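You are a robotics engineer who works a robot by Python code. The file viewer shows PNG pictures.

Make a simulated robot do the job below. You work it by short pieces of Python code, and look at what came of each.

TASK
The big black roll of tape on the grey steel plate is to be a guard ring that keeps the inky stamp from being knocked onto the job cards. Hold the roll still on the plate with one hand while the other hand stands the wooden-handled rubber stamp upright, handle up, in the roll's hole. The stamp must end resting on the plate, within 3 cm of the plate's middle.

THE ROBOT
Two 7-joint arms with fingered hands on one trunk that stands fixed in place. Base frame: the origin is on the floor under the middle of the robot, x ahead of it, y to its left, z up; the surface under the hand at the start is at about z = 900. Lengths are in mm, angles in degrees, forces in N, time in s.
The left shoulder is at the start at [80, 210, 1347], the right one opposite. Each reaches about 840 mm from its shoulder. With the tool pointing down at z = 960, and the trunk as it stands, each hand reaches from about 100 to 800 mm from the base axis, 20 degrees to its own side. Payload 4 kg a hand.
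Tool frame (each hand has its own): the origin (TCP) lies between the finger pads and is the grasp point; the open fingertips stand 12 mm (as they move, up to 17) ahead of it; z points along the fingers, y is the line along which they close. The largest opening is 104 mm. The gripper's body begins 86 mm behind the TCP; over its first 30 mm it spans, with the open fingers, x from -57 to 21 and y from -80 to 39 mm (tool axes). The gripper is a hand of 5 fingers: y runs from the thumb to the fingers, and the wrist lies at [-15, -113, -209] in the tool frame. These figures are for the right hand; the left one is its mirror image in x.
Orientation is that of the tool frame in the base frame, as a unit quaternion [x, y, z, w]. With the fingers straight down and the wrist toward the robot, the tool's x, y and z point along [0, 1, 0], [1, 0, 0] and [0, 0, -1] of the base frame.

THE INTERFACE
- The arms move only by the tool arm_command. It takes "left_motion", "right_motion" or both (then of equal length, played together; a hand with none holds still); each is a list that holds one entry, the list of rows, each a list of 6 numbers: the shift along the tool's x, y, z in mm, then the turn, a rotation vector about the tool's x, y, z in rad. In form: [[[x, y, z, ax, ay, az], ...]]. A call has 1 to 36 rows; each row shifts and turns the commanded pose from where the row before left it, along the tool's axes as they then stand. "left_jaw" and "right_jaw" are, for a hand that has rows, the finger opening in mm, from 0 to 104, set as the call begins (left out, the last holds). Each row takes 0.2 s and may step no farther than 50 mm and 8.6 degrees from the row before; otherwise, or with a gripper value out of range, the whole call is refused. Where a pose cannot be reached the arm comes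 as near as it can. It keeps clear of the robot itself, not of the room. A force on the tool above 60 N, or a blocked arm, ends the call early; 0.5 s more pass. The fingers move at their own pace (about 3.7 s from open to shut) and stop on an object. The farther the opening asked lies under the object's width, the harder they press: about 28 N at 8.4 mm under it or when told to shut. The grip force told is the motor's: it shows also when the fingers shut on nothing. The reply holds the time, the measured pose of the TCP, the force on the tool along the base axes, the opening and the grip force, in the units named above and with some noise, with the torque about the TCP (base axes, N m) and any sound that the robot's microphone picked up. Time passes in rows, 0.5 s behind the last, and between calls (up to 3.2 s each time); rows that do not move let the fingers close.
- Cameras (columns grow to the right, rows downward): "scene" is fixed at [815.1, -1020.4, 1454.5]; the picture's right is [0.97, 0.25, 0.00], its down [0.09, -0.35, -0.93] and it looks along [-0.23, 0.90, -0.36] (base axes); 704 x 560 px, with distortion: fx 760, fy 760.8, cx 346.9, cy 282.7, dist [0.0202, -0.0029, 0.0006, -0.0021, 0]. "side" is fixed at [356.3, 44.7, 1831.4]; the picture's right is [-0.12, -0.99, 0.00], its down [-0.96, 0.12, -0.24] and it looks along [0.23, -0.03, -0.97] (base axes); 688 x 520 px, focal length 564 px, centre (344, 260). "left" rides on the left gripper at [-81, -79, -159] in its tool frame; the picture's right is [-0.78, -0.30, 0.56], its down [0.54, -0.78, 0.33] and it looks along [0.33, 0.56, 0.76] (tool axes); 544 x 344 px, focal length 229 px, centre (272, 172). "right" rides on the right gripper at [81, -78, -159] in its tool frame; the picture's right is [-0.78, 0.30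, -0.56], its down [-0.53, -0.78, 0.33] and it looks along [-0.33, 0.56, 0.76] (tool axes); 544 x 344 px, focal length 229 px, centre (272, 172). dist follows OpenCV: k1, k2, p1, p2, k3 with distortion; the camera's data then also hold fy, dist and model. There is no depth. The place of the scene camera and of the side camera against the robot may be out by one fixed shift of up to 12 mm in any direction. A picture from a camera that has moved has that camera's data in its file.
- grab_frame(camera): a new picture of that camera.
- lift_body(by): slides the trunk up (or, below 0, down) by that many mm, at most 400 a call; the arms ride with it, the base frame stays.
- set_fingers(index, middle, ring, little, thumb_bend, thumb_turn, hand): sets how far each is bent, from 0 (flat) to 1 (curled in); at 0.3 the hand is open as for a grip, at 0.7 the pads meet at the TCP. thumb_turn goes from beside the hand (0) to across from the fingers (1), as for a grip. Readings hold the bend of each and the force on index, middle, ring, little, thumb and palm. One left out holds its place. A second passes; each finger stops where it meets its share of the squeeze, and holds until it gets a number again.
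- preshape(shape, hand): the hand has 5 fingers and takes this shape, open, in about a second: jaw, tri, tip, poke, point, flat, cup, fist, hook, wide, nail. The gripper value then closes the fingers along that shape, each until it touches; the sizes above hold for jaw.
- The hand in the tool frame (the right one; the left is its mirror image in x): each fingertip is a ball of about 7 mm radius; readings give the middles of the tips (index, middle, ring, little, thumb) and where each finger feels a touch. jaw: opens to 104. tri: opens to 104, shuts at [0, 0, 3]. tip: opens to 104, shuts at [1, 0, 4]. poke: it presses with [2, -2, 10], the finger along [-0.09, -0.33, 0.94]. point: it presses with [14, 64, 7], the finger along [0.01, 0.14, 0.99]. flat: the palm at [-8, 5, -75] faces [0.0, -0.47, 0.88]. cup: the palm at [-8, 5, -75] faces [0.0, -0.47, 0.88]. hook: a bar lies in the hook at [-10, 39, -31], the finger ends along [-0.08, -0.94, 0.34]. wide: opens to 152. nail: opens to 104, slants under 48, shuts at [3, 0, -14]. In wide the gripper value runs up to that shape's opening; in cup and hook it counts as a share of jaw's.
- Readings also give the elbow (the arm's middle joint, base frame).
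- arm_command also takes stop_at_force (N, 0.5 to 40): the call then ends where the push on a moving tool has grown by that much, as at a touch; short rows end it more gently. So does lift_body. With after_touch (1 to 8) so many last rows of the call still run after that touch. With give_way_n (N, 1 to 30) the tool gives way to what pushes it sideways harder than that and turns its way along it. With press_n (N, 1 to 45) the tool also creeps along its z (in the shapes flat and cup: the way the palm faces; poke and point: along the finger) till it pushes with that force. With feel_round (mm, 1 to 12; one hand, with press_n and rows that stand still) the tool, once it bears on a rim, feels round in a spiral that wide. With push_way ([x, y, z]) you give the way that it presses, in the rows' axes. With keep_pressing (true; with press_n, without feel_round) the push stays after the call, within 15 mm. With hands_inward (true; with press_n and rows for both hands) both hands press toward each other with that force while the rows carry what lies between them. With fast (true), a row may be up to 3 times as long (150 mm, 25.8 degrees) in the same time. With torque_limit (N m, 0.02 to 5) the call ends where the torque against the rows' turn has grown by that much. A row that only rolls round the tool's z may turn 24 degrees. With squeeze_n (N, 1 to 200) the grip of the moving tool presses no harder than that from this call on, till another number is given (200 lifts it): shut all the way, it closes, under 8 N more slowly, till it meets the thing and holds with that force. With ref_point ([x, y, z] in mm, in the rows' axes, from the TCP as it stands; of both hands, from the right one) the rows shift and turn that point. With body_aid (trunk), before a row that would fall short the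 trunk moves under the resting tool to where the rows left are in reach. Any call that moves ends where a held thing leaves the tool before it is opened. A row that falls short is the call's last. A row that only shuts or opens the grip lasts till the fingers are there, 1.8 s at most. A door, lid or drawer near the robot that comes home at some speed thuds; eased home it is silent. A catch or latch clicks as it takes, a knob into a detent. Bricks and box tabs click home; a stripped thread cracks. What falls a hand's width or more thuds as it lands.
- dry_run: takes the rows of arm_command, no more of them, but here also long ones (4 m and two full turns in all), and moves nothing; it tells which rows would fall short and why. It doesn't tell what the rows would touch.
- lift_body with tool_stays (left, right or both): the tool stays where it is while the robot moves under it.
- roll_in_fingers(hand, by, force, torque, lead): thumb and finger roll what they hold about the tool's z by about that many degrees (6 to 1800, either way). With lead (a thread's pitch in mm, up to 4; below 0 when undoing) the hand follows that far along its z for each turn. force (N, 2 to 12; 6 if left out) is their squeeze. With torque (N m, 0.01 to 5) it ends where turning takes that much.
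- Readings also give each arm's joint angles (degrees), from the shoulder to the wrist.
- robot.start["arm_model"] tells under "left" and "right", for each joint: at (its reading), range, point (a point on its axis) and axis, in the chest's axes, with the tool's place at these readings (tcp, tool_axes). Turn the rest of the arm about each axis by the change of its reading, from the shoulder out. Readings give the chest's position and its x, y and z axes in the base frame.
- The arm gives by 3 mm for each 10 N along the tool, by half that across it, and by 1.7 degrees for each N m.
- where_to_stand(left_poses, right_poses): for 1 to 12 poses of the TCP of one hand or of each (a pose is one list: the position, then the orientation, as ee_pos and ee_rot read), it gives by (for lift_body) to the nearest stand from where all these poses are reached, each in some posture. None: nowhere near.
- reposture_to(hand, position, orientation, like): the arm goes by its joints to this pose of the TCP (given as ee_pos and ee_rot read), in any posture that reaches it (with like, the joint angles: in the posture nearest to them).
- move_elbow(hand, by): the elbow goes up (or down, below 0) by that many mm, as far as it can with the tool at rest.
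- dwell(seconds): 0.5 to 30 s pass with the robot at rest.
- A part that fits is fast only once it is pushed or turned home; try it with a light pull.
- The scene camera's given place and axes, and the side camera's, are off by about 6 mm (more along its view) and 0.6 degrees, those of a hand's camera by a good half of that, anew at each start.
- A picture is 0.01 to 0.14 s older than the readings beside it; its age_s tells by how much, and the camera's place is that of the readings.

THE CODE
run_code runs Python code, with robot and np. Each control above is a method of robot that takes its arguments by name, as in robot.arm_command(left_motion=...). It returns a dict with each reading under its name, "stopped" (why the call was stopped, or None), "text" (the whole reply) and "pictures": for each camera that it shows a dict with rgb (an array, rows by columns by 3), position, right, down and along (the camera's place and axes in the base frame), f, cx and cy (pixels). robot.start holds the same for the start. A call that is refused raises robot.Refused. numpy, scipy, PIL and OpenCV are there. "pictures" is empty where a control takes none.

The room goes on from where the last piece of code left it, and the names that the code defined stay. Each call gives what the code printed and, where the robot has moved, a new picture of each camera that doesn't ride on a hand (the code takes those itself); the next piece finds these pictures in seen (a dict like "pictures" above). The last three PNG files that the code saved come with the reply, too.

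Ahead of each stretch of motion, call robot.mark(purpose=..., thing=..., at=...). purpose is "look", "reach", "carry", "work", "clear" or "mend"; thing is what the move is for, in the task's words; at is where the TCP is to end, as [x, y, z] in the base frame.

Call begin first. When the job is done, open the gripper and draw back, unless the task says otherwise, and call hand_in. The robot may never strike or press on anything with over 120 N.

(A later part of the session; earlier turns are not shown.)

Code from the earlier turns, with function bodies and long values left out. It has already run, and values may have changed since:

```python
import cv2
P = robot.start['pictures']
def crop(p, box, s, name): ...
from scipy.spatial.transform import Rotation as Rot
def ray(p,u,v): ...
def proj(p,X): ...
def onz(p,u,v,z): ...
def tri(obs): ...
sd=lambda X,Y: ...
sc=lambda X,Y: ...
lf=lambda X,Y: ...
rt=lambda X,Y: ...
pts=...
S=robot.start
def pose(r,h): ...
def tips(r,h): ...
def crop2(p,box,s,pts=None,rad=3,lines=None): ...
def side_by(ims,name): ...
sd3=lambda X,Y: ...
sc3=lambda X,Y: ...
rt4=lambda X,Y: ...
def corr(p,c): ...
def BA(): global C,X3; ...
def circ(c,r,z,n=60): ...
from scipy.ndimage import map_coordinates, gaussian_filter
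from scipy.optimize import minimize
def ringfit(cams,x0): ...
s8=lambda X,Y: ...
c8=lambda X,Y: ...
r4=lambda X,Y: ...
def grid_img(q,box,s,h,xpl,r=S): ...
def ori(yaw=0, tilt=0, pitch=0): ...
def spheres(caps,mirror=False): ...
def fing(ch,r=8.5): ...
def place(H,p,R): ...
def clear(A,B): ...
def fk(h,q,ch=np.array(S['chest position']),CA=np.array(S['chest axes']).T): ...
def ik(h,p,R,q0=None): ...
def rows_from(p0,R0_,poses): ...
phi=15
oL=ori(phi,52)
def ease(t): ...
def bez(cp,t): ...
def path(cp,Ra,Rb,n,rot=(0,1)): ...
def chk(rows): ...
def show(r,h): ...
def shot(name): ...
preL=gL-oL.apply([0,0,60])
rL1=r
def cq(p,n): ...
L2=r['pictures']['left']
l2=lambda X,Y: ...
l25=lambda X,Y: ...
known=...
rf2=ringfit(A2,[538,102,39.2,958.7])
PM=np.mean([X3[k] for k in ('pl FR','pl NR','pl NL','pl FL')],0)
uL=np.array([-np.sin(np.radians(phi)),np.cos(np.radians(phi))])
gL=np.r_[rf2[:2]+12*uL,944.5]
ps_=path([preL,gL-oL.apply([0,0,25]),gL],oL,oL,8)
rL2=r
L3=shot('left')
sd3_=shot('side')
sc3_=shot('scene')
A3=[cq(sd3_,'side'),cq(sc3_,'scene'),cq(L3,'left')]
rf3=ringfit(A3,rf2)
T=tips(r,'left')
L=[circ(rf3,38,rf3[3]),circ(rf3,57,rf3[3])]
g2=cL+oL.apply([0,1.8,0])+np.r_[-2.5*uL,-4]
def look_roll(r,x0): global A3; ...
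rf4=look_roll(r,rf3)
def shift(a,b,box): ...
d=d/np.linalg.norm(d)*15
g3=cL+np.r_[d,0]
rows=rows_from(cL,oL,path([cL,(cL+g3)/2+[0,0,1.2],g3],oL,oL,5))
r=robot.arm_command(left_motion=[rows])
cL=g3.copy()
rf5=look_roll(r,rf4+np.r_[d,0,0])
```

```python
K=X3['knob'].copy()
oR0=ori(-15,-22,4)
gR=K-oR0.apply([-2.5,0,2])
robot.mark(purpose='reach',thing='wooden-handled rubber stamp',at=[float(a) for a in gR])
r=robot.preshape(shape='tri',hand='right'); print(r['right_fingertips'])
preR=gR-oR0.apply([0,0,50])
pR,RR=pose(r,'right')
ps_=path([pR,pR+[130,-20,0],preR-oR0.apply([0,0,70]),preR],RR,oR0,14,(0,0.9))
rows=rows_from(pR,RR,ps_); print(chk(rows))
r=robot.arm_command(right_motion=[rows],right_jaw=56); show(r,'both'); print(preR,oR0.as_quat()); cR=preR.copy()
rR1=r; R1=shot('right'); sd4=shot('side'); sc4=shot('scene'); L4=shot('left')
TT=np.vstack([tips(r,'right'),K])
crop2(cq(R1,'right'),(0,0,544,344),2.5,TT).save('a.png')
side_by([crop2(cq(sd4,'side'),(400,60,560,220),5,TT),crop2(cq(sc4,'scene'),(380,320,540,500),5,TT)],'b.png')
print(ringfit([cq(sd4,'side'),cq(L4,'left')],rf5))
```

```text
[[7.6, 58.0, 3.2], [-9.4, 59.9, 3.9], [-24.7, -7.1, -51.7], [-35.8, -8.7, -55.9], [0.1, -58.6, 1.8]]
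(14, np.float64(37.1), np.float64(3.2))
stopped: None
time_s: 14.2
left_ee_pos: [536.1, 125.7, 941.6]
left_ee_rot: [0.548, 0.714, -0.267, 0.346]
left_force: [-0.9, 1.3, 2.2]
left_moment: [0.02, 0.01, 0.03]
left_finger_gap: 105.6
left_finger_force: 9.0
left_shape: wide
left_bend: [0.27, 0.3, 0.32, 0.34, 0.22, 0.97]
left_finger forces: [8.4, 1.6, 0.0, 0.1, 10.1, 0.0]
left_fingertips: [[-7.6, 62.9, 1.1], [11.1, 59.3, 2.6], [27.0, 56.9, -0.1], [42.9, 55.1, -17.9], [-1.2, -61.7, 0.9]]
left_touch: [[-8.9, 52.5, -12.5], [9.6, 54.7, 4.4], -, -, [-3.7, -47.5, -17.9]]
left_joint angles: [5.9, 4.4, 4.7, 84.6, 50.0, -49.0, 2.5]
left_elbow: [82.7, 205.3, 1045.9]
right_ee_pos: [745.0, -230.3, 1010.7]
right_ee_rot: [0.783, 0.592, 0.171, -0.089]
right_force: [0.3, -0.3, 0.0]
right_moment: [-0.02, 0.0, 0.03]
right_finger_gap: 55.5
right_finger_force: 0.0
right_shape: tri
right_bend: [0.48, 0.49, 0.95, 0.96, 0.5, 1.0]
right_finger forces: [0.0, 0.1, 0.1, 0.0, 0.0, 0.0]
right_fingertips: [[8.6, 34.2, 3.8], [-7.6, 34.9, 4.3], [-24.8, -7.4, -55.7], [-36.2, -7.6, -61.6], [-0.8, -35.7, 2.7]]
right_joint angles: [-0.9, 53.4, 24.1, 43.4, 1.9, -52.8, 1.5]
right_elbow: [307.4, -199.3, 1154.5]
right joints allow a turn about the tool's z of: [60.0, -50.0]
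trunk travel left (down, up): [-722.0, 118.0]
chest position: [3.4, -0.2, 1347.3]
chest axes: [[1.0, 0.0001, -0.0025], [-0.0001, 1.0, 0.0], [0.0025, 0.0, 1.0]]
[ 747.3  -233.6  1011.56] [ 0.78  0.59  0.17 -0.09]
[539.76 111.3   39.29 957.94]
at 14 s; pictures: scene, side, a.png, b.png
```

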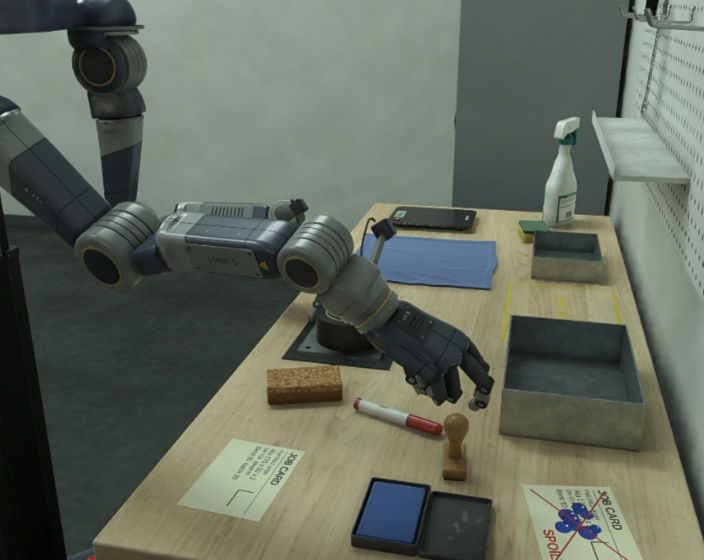

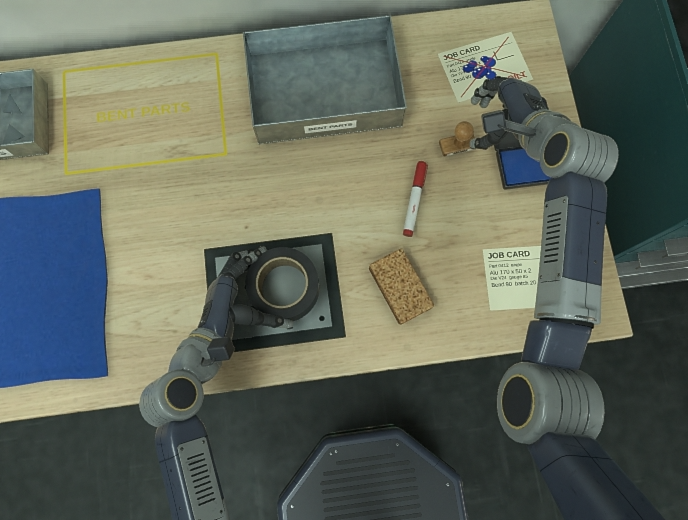

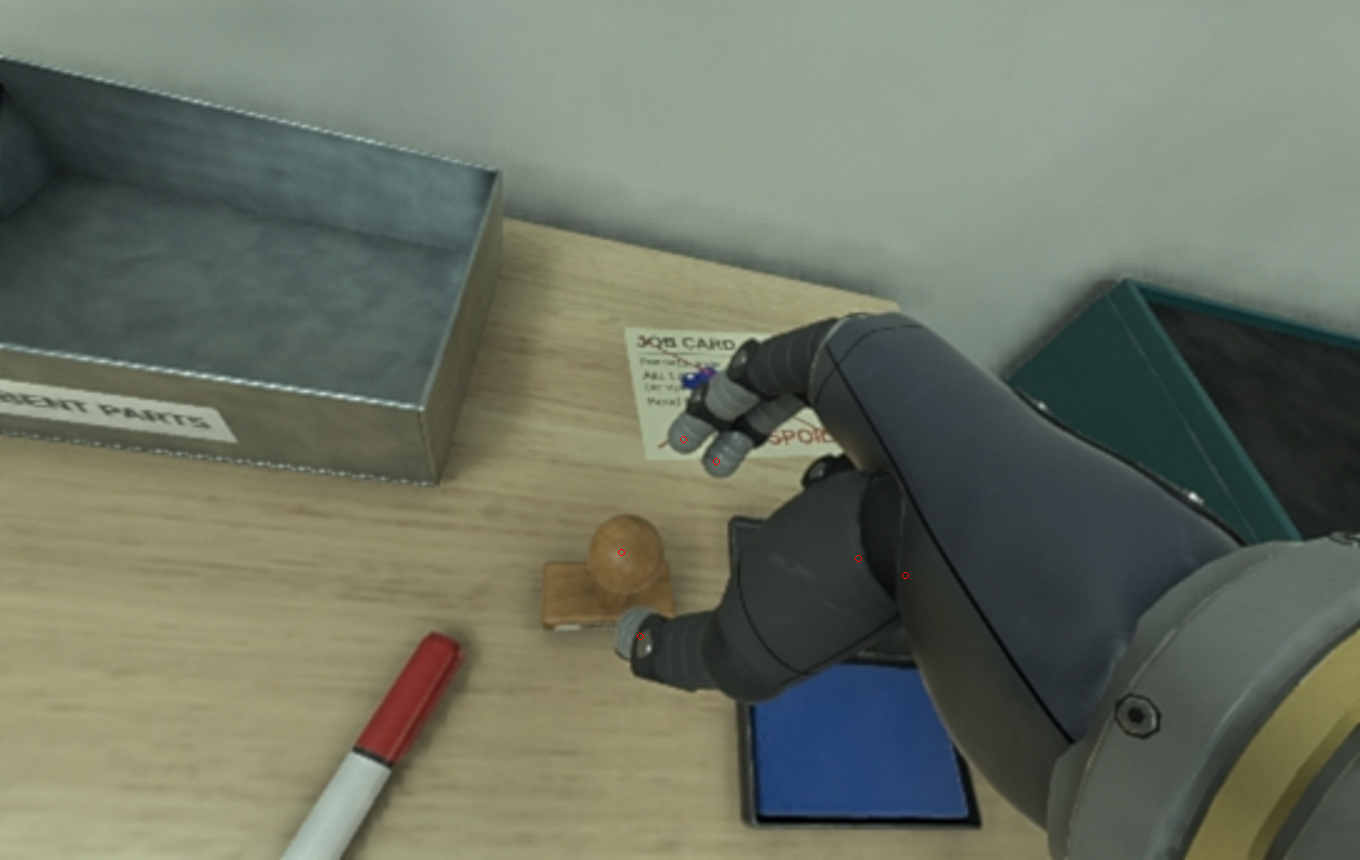

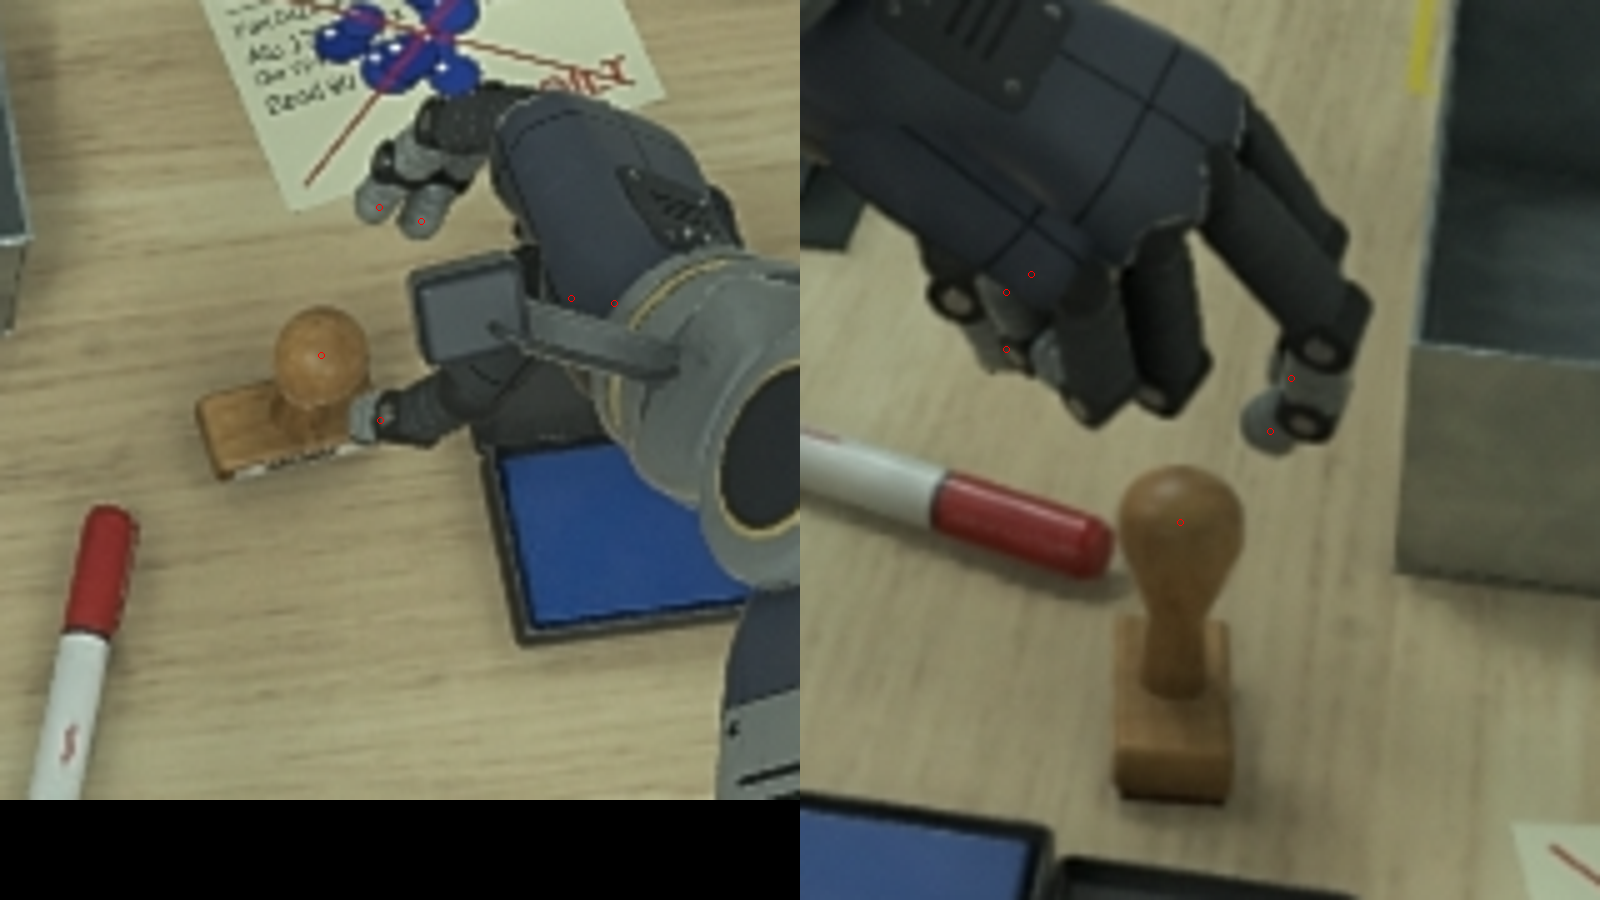

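```python
r25=lambda X,Y:(R1,X/2.5,Y/2.5)
for k,o in {'knob':r25(626,553.5),'tray NR':r25(423,408),'tray FR':r25(500,171),'sp FL':r25(624,327),'sp NL':r25(646,461)}.items(): pts[k].append(o)
T1=tips(rR1,'right')
known+=[(r25(684,437),T1[0],0.7),(r25(720,460),T1[1],0.7),(r25(640,634),T1[4],1),((sd4,400+375/5,60+204/5),T1[0],0.6),((sd4,400+419/5,60+219/5),T1[1],0.6),((sc4,380+470/5,320+427/5),T1[1],0.7)]
BA()
p,R=pose(rR1,'right')
K=X3['knob']; print('knob in tool',R.inv().apply(K-p), (R*oR0.inv()).as_rotvec(degrees=True))
print(proj(cq(R1,'right'),K)*2.5, proj(cq(R1,'right'),T1)*2.5)
q=cq(R1,'right'); print('knob dia',76/2.5/q['f']*((K-q['position'])@q['along']))
for X,Y in [(542,562),(541,624),(668,560),(677,617)]: print(onz(q,X/2.5,Y/2.5,917))
crop(R1,(205,195,285,265),12,'a.png')
```

```text
{'scene': array([  0.96,   9.95, -20.6 ,   0.83,   0.5 ,   0.48]), 'side': array([ 8.96, -5.95,  2.1 , -0.52,  0.04,  0.51]), 'left': array([-0.44, -4.32,  0.31,  0.11, -0.13, -0.24]), 'right': array([-0.98,  1.36, -1.31, -0.25, -0.39, -0.23])} [900.74 901.86 909.23] [0.58 0.62 0.58] rms 0.6508980262705758 2.2886376651688494
mat FR [625.33  21.46 901.79] [0.57 0.47 0.64]
mat NR [446.96  21.17 901.88] [0.54 0.54 0.61]
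mat FL [625.34 240.45 901.93] [0.72 0.8  0.68]
mat NL [446.85 240.4  901.85] [0.59 0.55 0.69]
pl FR [605.77  41.6  909.22] [0.57 0.5  0.61]
pl NR [466.28  41.14 909.28] [0.53 0.53 0.59]
pl FL [605.67 221.11 909.2 ] [0.66 0.54 0.63]
pl NL [465.84 221.09 909.2 ] [0.56 0.56 0.65]
hole R [481.07  56.29 909.27] [0.51 0.46 0.6 ]
hole L [481.02 206.11 909.23] [0.63 0.62 0.65]
knob [ 754.9  -219.01  962.01] [0.49 0.53 0.63]
card FL [ 563.35 -229.31  900.74] [0.58 0.71 0.61]
card NL [ 459.22 -221.66  900.8 ] [0.63 0.65 0.66]
card FR [ 553.04 -375.89  900.89] [0.68 0.81 0.71]
sp FL [ 942.24 -216.09  900.66] [0.79 0.66 0.68]
sp NL [ 839.12 -236.3   900.65] [0.65 0.8  0.68]
sp FR [ 968.65 -359.96  900.75] [1.27 1.07 0.76]
sp NR [ 867.87 -379.68  900.81] [1.14 1.02 0.77]
tray NR [ 806.71 -128.03  969.25] [0.62 0.53 0.79]
tray FR [ 982.63 -126.85  969.77] [0.82 0.59 0.71]
tray NL [806.22 128.45 969.81] [0.78 0.6  0.74]
tray FL [983.56 128.83 969.95] [0.96 0.68 0.78]
knot [655.36 166.49 900.66] [0.69 0.57 0.63]
lab1 [804.92  46.05 948.42] [1.13 0.55 1.32]
lab2 [804.89 -44.55 947.58] [1.09 0.61 1.26]
cloth [757.36 411.42 904.51] [1.05 1.3  1.34]
knob in tool [-5.65  3.19 50.54] [-0.08  0.12 -0.02]
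[[624.97 553.4 ]] [[684.62 438.84]
 [717.62 460.64]
 [859.24 557.24]
 [905.69 574.35]
 [641.7  634.75]]
knob dia 31.00964558144154
[ 765.06 -186.36  917.  ]
[ 736.62 -190.18  917.  ]
[ 772.82 -246.92  917.  ]
[ 745.06 -252.02  917.  ]
at 14 s; pictures: a.png
```

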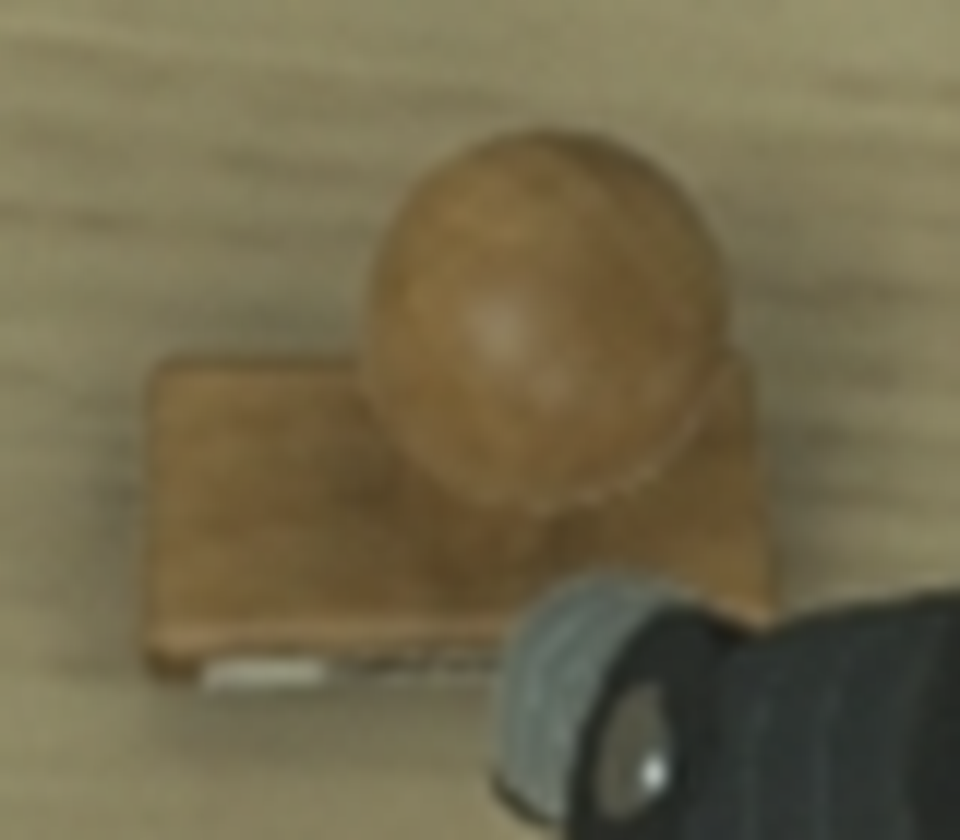

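```python
kt=np.array([0,0.7,2.3])
gR=K-oR0.apply(kt)
robot.mark(purpose='reach',thing='wooden-handled rubber stamp',at=[float(a) for a in gR])
rows=rows_from(p,oR0,path([p,gR-oR0.apply([0,0,25]),gR],oR0,oR0,7)); print(chk(rows))
r=robot.arm_command(right_motion=[rows],right_jaw=45); show(r,'both'); print(gR)
rR2=r; R2=shot('right'); sd5=shot('side'); sc5=shot('scene')
p,R=pose(r,'right'); print('knob in tool',R.inv().apply(K-p))
TT=np.vstack([tips(r,'right')[[0,1,4]],K])
side_by([crop2(cq(R2,'right'),(205,160,325,280),6,TT),crop2(cq(sd5,'side'),(420,90,520,180),6,TT),crop2(cq(sc5,'scene'),(410,380,510,490),6,TT)],'b.png')
```

```text
(7, np.float64(10.4), np.float64(0.0))
stopped: None
time_s: 16.1
left_ee_pos: [536.2, 125.6, 941.2]
left_ee_rot: [0.548, 0.714, -0.267, 0.346]
left_force: [0.1, 0.7, 1.8]
left_moment: [-0.02, -0.04, 0.02]
left_finger_gap: 103.8
left_finger_force: 2.1
left_shape: wide
left_bend: [0.27, 0.29, 0.32, 0.34, 0.1, 0.97]
left_finger forces: [6.3, 0.0, 0.0, 0.0, 6.8, 0.0]
left_fingertips: [[-5.9, 62.6, 1.0], [11.1, 59.3, 2.6], [27.0, 56.9, -0.1], [42.9, 55.1, -17.9], [-1.0, -63.2, -0.3]]
left_touch: [[-9.2, 51.2, -12.9], -, -, -, [-3.9, -46.5, -17.7]]
left_joint angles: [5.9, 4.4, 4.7, 84.6, 50.1, -48.9, 2.4]
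left_elbow: [82.7, 205.3, 1045.9]
right_ee_pos: [756.8, -221.3, 963.2]
right_ee_rot: [0.783, 0.592, 0.172, -0.088]
right_force: [0.2, -0.2, -0.4]
right_moment: [-0.01, 0.01, 0.01]
right_finger_gap: 45.0
right_finger_force: 0.1
right_shape: tri
right_bend: [0.53, 0.53, 0.95, 0.96, 0.52, 1.0]
right_finger forces: [0.0, 0.1, 0.0, 0.0, 0.1, 0.0]
right_fingertips: [[9.8, 30.2, 4.0], [-7.7, 29.5, 4.1], [-24.8, -7.4, -55.7], [-36.7, -7.4, -61.4], [-0.5, -29.7, 2.3]]
right_joint angles: [0.2, 54.6, 23.9, 31.7, 2.7, -42.4, 0.0]
right_elbow: [316.0, -201.7, 1159.9]
right joints allow a turn about the tool's z of: [50.0, -30.0]
trunk travel left (down, up): [-722.0, 118.0]
chest position: [3.6, -0.1, 1347.3]
chest axes: [[1.0, 0.0, -0.0027], [0.0, 1.0, -0.0001], [0.0027, 0.0001, 1.0]]
[ 753.85 -219.6   964.09]
knob in tool [ 1.15 -2.55  1.57]
at 16 s; pictures: scene, side, b.png
```

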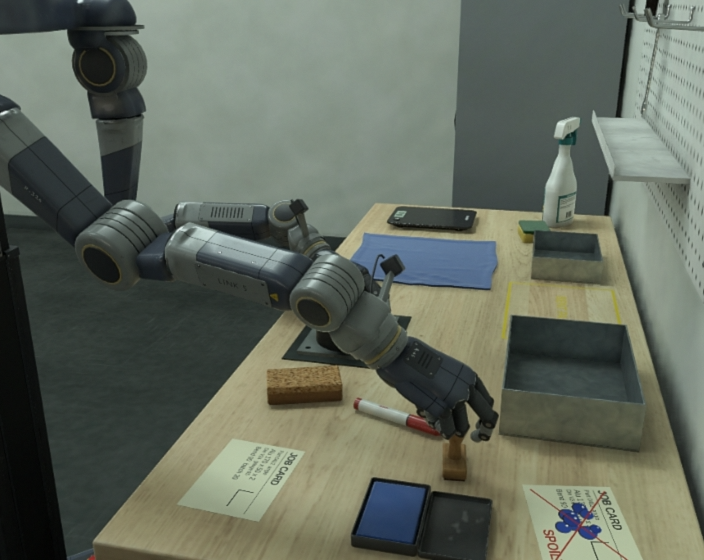

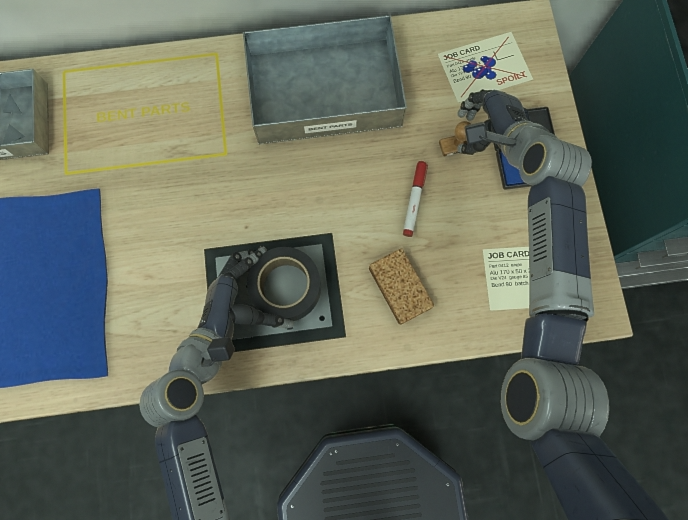

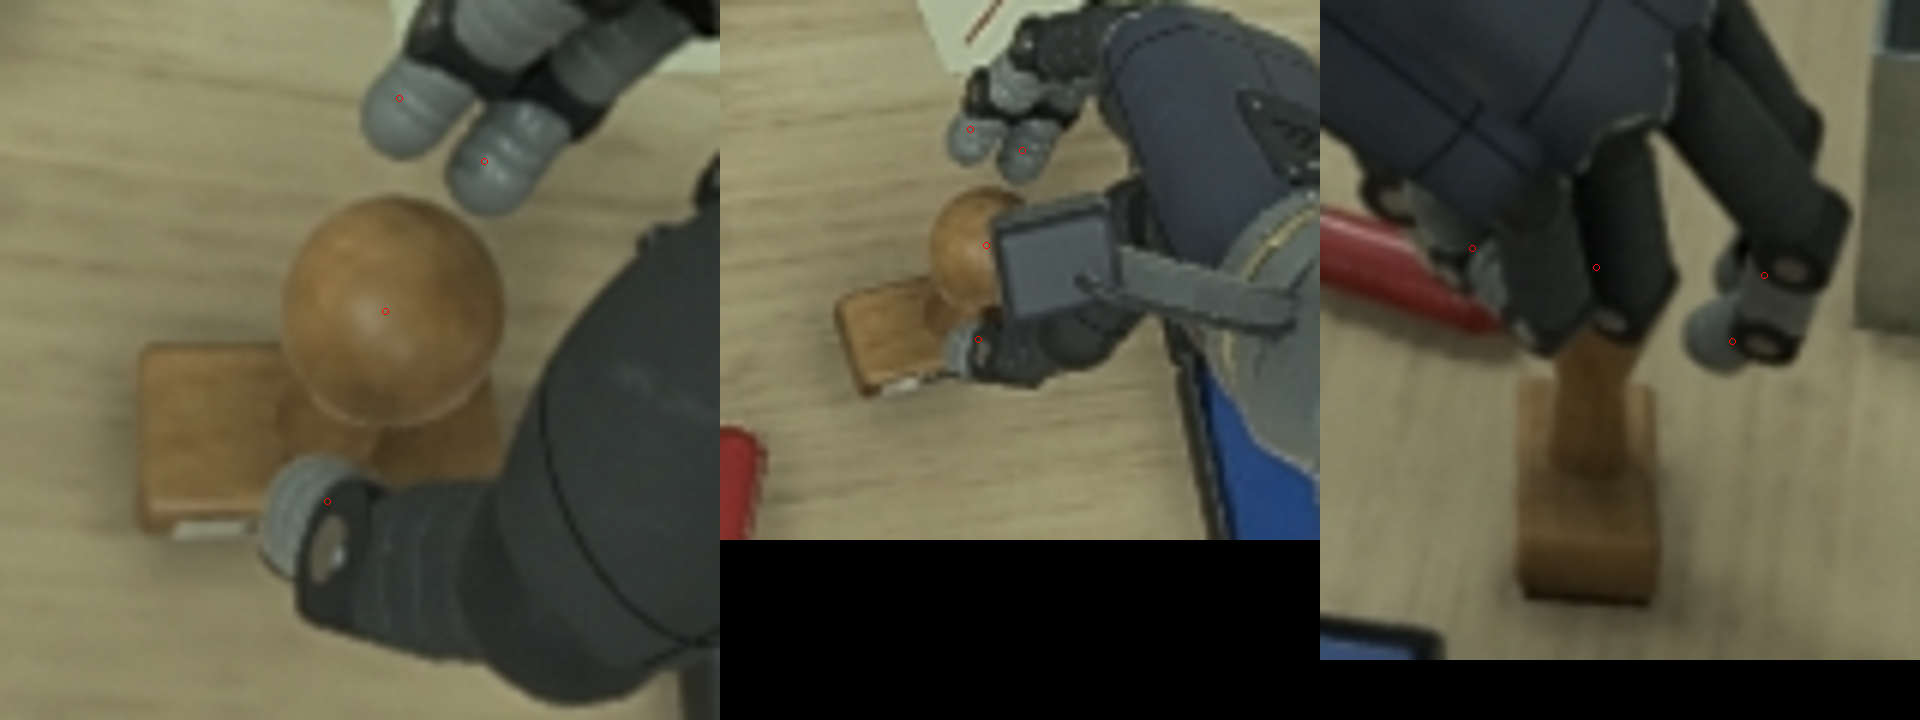

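```python
def camtool(pic,r,h):
    p,R=pose(r,h); A=np.stack([pic['right'],pic['down'],pic['along']],1)
    return R.inv().apply(pic['position']-p), R.inv()*Rot.from_matrix(A)
for pic,r_ in ((P['right'],S),(R1,rR1),(R2,rR2)):
    t,Rr=camtool(pic,r_,'right'); print(t,Rr.as_rotvec(degrees=True),pic['age_s'])
for pic,r_ in ((P['left'],S),(L2,rL1),(L3,rL2),(L4,rR1)):
    t,Rr=camtool(pic,r_,'left'); print(t,Rr.as_rotvec(degrees=True))
for i in range(4):
    g=robot.grab_frame(camera='right'); print(g['pictures']['right']['position'],g['pictures']['right']['along'],list(g.keys())[:5])
L5=shot('left')
def ringfit2(cams,x0,z=956.8):
    G=[gaussian_filter(q['rgb'][...,0].astype(float),0.6) for q in cams]
    def f(x):
        s=0
        for q,g in zip(cams,G):
            uv=proj(q,circ(x[:2],39.3,z,120))-0.5
            s+=map_coordinates(g,[uv[:,1],uv[:,0]],order=1).mean()
        return -s
    x0=np.array(x0[:2])
    return minimize(f,x0,method='Nelder-Mead',options=dict(initial_simplex=x0+np.vstack([np.zeros(2),np.eye(2)*1.5]))).x
for s_ in (sd3_,sd4,sd5): print('side',ringfit2([cq(s_,'side')],rf3 if s_ is sd3_ else rf5))
for s_ in (L3,L4,L5): print('left',ringfit2([cq(s_,'left')],rf3 if s_ is L3 else rf5))
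f=ringfit([cq(sd5,'side'),cq(L5,'left')],rf5); print(f)
L=[circ(f,38,f[3]),circ(f,57,f[3]),circ(f,38,909)]
side_by([crop2(cq(L4,'left'),(180,110,400,344),4),crop2(cq(L5,'left'),(180,110,400,344),4,lines=L)],'a.png')
side_by([crop2(cq(sd4,'side'),(190,220,360,370),5),crop2(cq(sd5,'side'),(190,220,360,370),5)],'b.png')
```

```text
[  81.4  -77.1 -157.6] [-38.74  38.5  143.64] 0.107
[  80.43  -77.96 -157.74] [-38.46  38.62 143.55] 0.082
[  80.41  -79.46 -157.79] [-38.62  38.44 143.57] 0.075
[ -80.2  -77.8 -157.4] [ -38.61  -38.38 -143.54]
[ -80.17  -78.55 -158.88] [ -38.62  -38.42 -143.68]
[ -81.58  -77.09 -158.97] [ -38.68  -38.27 -143.46]
[ -81.32  -79.75 -159.16] [ -38.47  -38.5  -143.64]
[ 674.1 -180.5 1134. ] [ 0.58 -0.2  -0.79] ['stopped', 'text', 'taken', 'pictures']
[ 674.1 -180.5 1134. ] [ 0.58 -0.2  -0.79] ['stopped', 'text', 'taken', 'pictures']
[ 674.1 -180.5 1134. ] [ 0.58 -0.2  -0.79] ['stopped', 'text', 'taken', 'pictures']
[ 674.1 -180.5 1134. ] [ 0.58 -0.2  -0.79] ['stopped', 'text', 'taken', 'pictures']
side [538.65 100.79]
side [539.98 111.4 ]
side [540.16 108.86]
left [540.17  99.88]
left [540.01 110.81]
left [540.57 110.03]
[540.64 109.28  39.51 956.05]
at 16 s; pictures: a.png, b.png
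```

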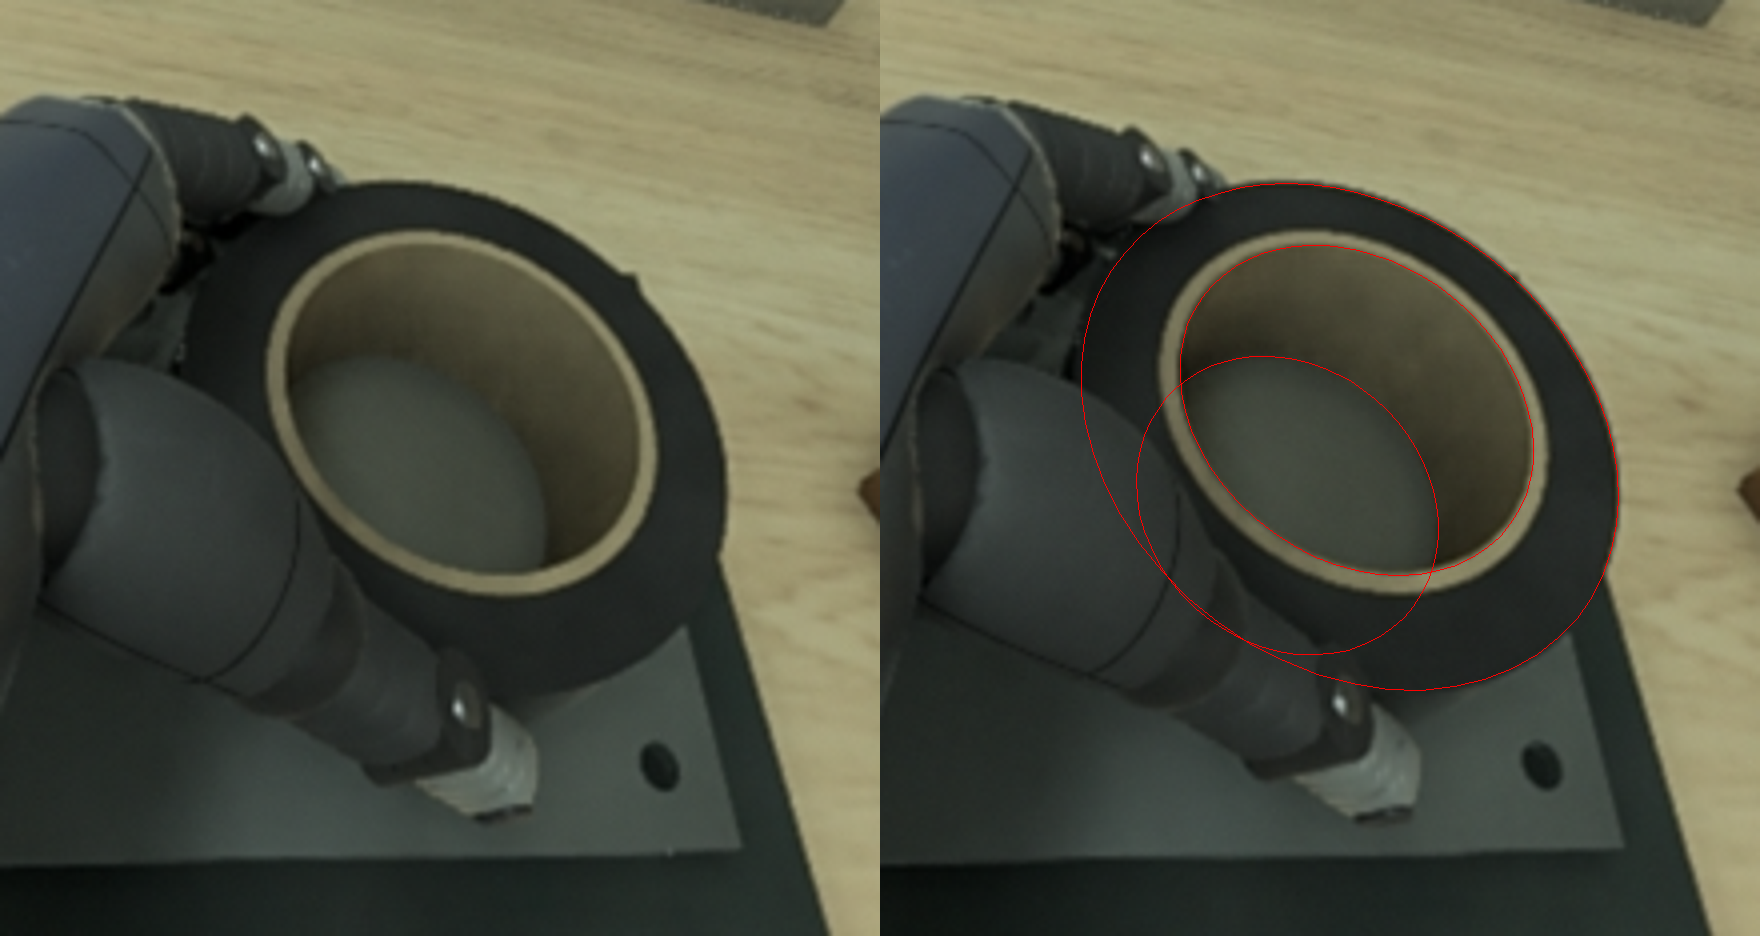

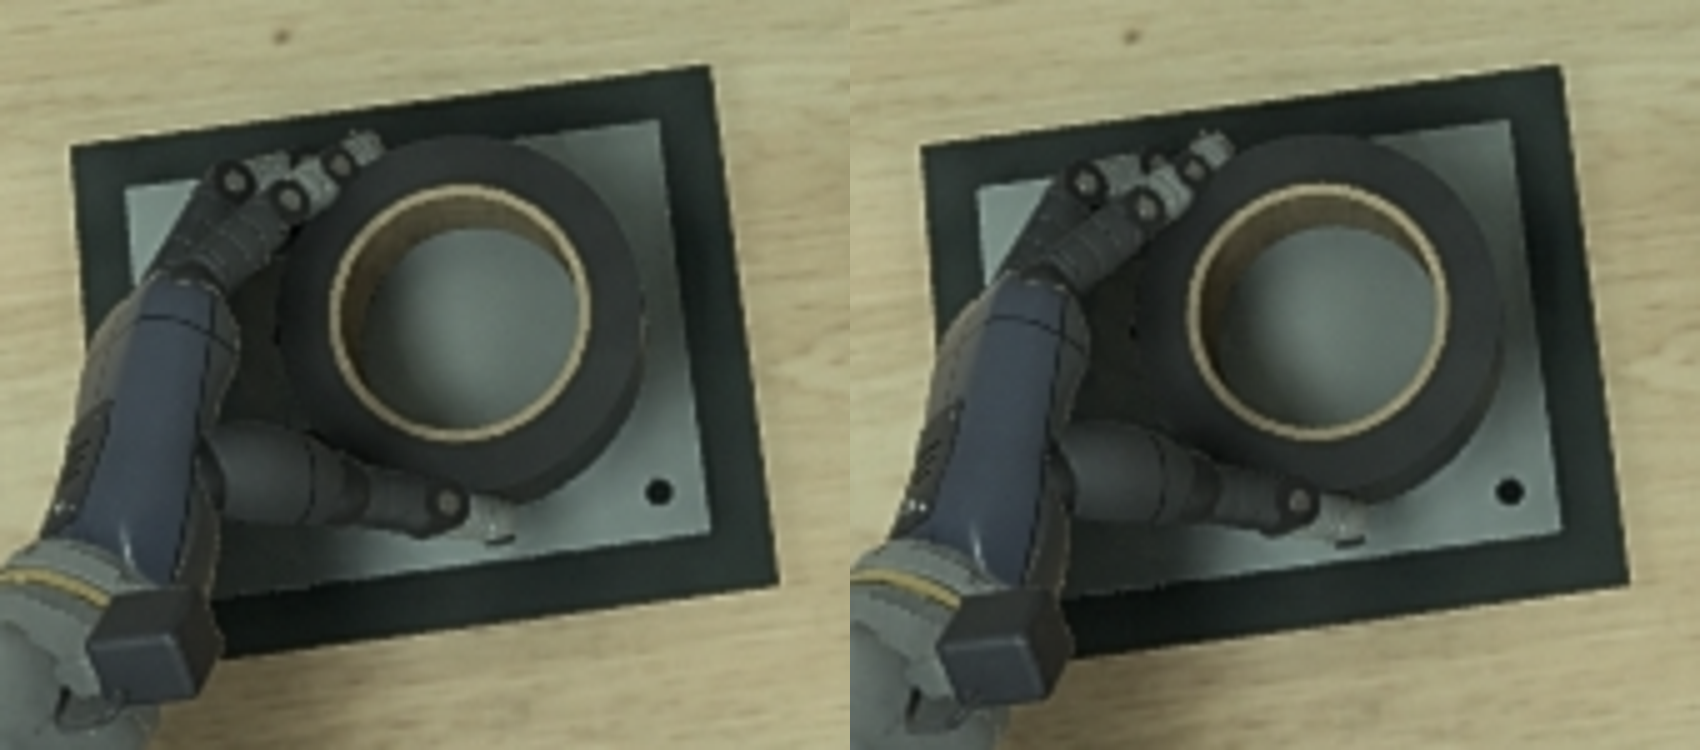

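```python
rc=np.array([540.2,109.0])
pLm=np.array([536.1,125.6,941.5])
tgt=np.r_[rc+0.5*uL,942.5]
robot.mark(purpose='mend',thing='big black roll of tape',at=[float(a) for a in tgt])
rows=[[0]*6]+rows_from(pLm,oL,path([pLm,tgt],oL,oL,5))
r=robot.arm_command(left_motion=[rows],left_jaw=124); show(r,'left'); print(tgt)
print('side',ringfit2([cq(shot('side'),'side')],rc))
r=robot.arm_command(left_motion=[[[0]*6]*3],left_jaw=108,squeeze_n=10); show(r,'both')
rf6=look_roll(r,np.r_[rc,39.3,957]); print('side',ringfit2([A3[0]],rc))
rL6=r
```

```text
stopped: None
time_s: 18.7
left_ee_pos: [539.0, 108.4, 941.4]
left_ee_rot: [0.548, 0.713, -0.266, 0.346]
left_force: [-0.2, -0.3, -0.2]
left_moment: [0.0, -0.03, 0.02]
left_finger_gap: 124.9
left_finger_force: 0.0
left_shape: wide
left_bend: [0.25, 0.24, 0.23, 0.18, 0.0, 1.0]
left_finger forces: [0.0, 0.1, 0.1, 0.1, 0.0, 0.0]
left_fingertips: [[-6.1, 68.1, -3.5], [11.3, 69.8, -1.7], [28.3, 69.7, -6.4], [42.8, 65.8, -25.8], [-0.8, -69.4, -3.9]]
left_joint angles: [4.1, 4.4, 3.2, 84.4, 48.4, -46.3, 5.0]
left_elbow: [82.7, 205.3, 1045.9]
left joints allow a turn about the tool's z of: [120.0, -180.0]
trunk travel left (down, up): [-722.0, 118.0]
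chest position: [3.8, -0.3, 1347.3]
chest axes: [[1.0, 0.0, -0.0028], [0.0, 1.0, 0.0001], [0.0028, -0.0001, 1.0]]
[540.07 109.48 942.5 ]
side [541.   106.11]
stopped: None
time_s: 20.1
left_ee_pos: [538.6, 108.3, 941.6]
left_ee_rot: [0.548, 0.713, -0.266, 0.347]
left_force: [-0.7, 0.1, 1.1]
left_mean force: [-0.04, 0.45, 0.61]
left_moment: [0.01, -0.07, 0.0]
left_finger_gap: 113.1
left_finger_force: 10.0
left_shape: wide
left_bend: [0.27, 0.28, 0.3, 0.3, 0.38, 0.97]
left_finger forces: [7.7, 3.2, 0.3, 0.0, 12.3, 0.0]
left_fingertips: [[-6.3, 65.3, -1.3], [9.9, 62.6, 2.1], [27.8, 60.3, -0.4], [43.2, 58.1, -19.7], [-0.1, -60.2, 0.8]]
left_touch: [[-8.4, 58.0, -15.5], [10.2, 57.8, 2.4], [25.8, 54.2, 2.7], -, [-3.7, -52.2, -18.6]]
left_joint angles: [4.1, 4.4, 3.2, 84.4, 48.6, -46.2, 4.8]
left_elbow: [82.7, 205.3, 1045.9]
right_ee_pos: [756.5, -221.4, 963.0]
right_ee_rot: [0.783, 0.592, 0.171, -0.089]
right_force: [-0.8, -0.1, 0.8]
right_mean force: [0.13, -0.04, -0.15]
right_moment: [0.0, 0.02, 0.04]
right_finger_gap: 45.0
right_finger_force: 0.1
right_shape: tri
right_bend: [0.53, 0.53, 0.95, 0.96, 0.52, 1.0]
right_finger forces: [0.0, 0.1, 0.0, 0.0, 0.0, 0.0]
right_fingertips: [[9.8, 30.2, 4.0], [-7.7, 29.5, 4.1], [-24.8, -7.4, -55.7], [-36.7, -7.4, -61.4], [-0.5, -29.7, 2.3]]
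right_joint angles: [0.2, 54.5, 23.9, 31.7, 2.7, -42.5, 0.0]
right_elbow: [314.9, -199.7, 1155.6]
left joints allow a turn about the tool's z of: [120.0, -180.0]
trunk travel left (down, up): [-722.0, 118.0]
chest position: [3.5, -0.4, 1347.3]
chest axes: [[1.0, 0.0, -0.0026], [0.0, 1.0, 0.0001], [0.0026, -0.0001, 1.0]]
ring [541.02 104.11  39.24 957.48]
[[602.43 122.36 947.42]
 [597.94 128.75 932.58]
 [592.38 140.74 920.04]
 [583.89 164.03 919.85]
 [480.61  92.12 941.12]] [64.06 62.03 63.08 73.68 61.59]
side [541.13 104.18]
at 20 s; pictures: scene, side, a.png, b.png
```

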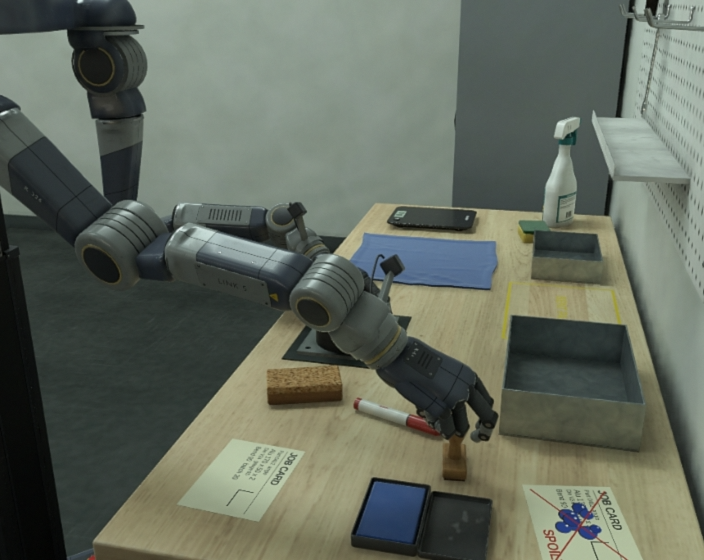

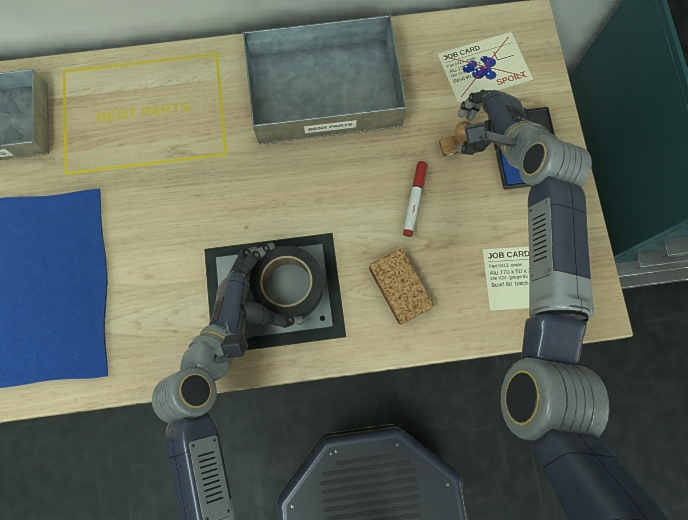

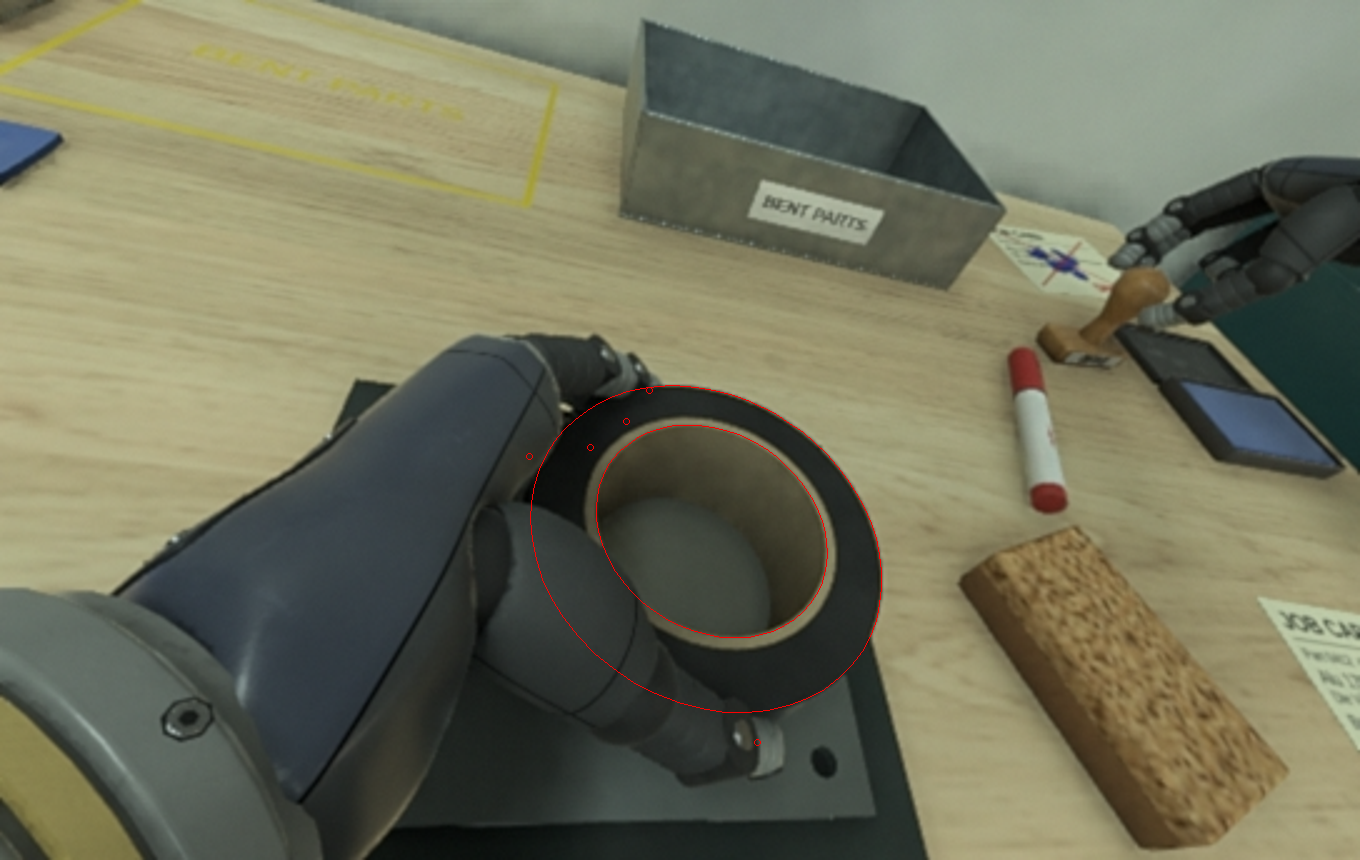

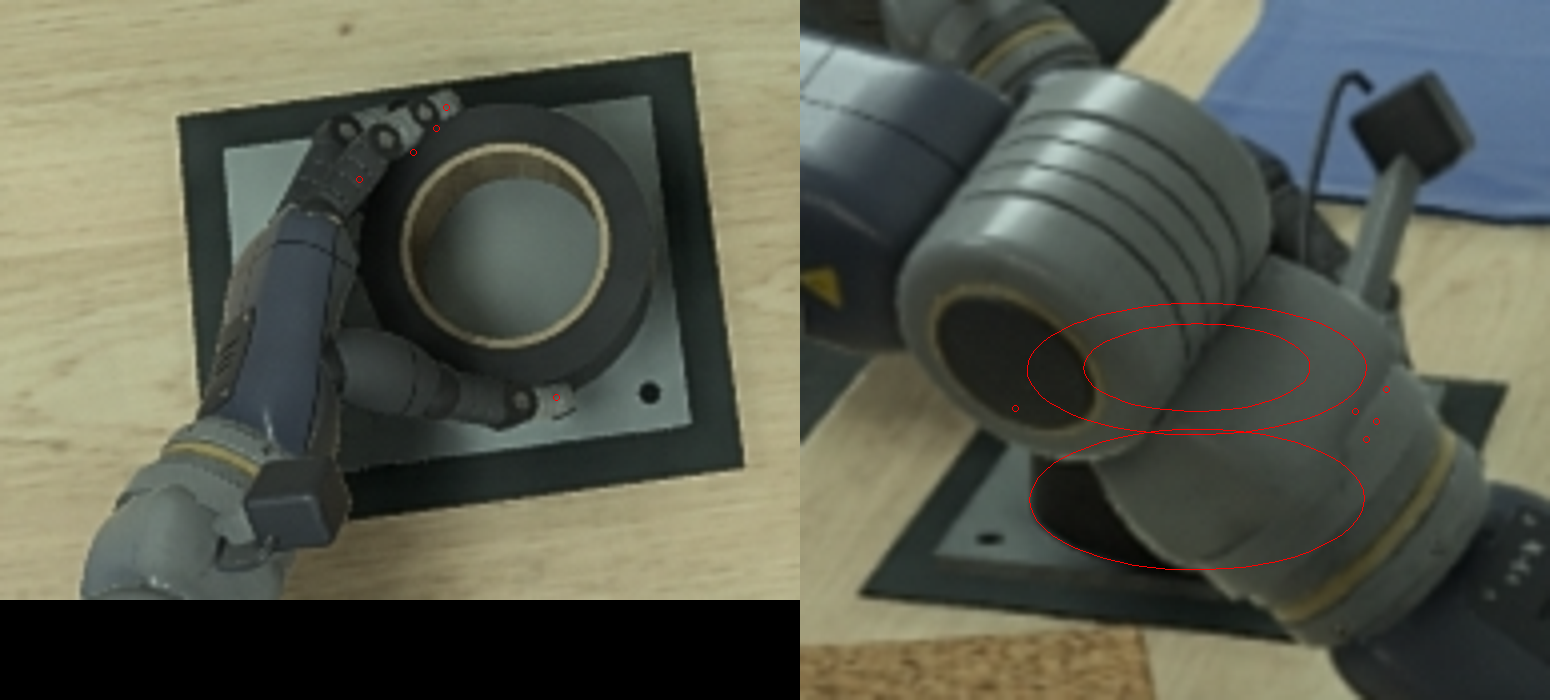

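```python
PM=np.mean([X3[k] for k in ('pl FR','pl NR','pl NL','pl FL')],0)
rc=np.array([541.1,104.2]); d=PM[:2]-rc; d=d/np.linalg.norm(d)*13
pLm=np.array([538.8,108.3,941.5]); tgt=pLm+np.r_[d,-1.2]
robot.mark(purpose='mend',thing='big black roll of tape',at=[float(a) for a in tgt])
rows=rows_from(pLm,oL,path([pLm,pLm+np.r_[d,0.3]],oL,oL,4)+[(tgt,oL)])
r=robot.arm_command(left_motion=[rows],squeeze_n=8); show(r,'both')
rf7=look_roll(r,np.r_[rc+d,39.3,957]); rc=ringfit2([A3[0]],rc+d); print('side',rc,np.linalg.norm(rc-PM[:2]))
rL7=r
R3=shot('right'); p,R=pose(r,'right'); print('knob in tool',R.inv().apply(K-p))
TT=np.vstack([tips(r,'right')[[0,1,4]],K])
side_by([crop2(cq(R3,'right'),(205,160,325,280),6,TT),crop2(A3[0],(420,90,520,180),6,TT),crop2(A3[1],(410,380,510,490),6,TT)],'c.png')
```

```text
stopped: None
time_s: 21.2
left_ee_pos: [536.2, 121.1, 940.2]
left_ee_rot: [0.548, 0.713, -0.267, 0.346]
left_force: [0.0, 0.2, 0.1]
left_moment: [0.0, -0.08, -0.02]
left_finger_gap: 113.7
left_finger_force: 8.4
left_shape: wide
left_bend: [0.28, 0.28, 0.31, 0.3, 0.38, 0.97]
left_finger forces: [6.9, 2.7, 1.1, 0.0, 11.6, 0.1]
left_fingertips: [[-7.1, 64.3, -1.1], [10.9, 63.3, 1.8], [27.9, 57.9, 0.5], [43.2, 58.1, -19.7], [0.2, -60.3, -0.3]]
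left_touch: [[-7.4, 56.7, -14.7], [11.6, 58.1, 1.2], [26.5, 52.8, 2.6], -, [-0.7, -53.5, -8.0]]
left_joint angles: [5.5, 4.3, 4.3, 84.6, 49.8, -48.3, 2.9]
left_elbow: [82.7, 205.3, 1045.9]
right_ee_pos: [756.8, -221.2, 962.9]
right_ee_rot: [0.783, 0.592, 0.171, -0.089]
right_force: [-0.2, 0.6, 0.1]
right_moment: [0.0, -0.01, -0.02]
right_finger_gap: 45.0
right_finger_force: 0.1
right_shape: tri
right_bend: [0.53, 0.53, 0.95, 0.96, 0.52, 1.0]
right_finger forces: [0.0, 0.0, 0.0, 0.0, 0.0, 0.1]
right_fingertips: [[9.8, 30.2, 4.0], [-7.7, 29.5, 4.1], [-24.8, -7.4, -55.7], [-36.7, -7.4, -61.4], [-0.5, -29.7, 2.3]]
right_joint angles: [0.1, 54.5, 23.9, 31.8, 2.7, -42.5, 0.1]
right_elbow: [313.6, -202.0, 1159.8]
left joints allow a turn about the tool's z of: [120.0, -190.0]
trunk travel left (down, up): [-722.0, 118.0]
chest position: [2.9, 0.3, 1345.6]
chest axes: [[1.0, 0.0, -0.003], [0.0, 1.0, 0.0001], [0.003, -0.0001, 1.0]]
ring [538.75 116.05  39.14 957.62]
[[599.26 134.2  946.36]
 [596.   142.48 930.42]
 [587.81 152.23 917.87]
 [581.5  176.77 918.32]
 [477.83 105.98 940.32]] [63.17 63.06 60.96 74.26 61.75]
side [539.05 116.22] 15.337641628611426
knob in tool [ 1.17 -2.5   1.27]
at 21 s; pictures: scene, side, a.png, b.png, c.png
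```

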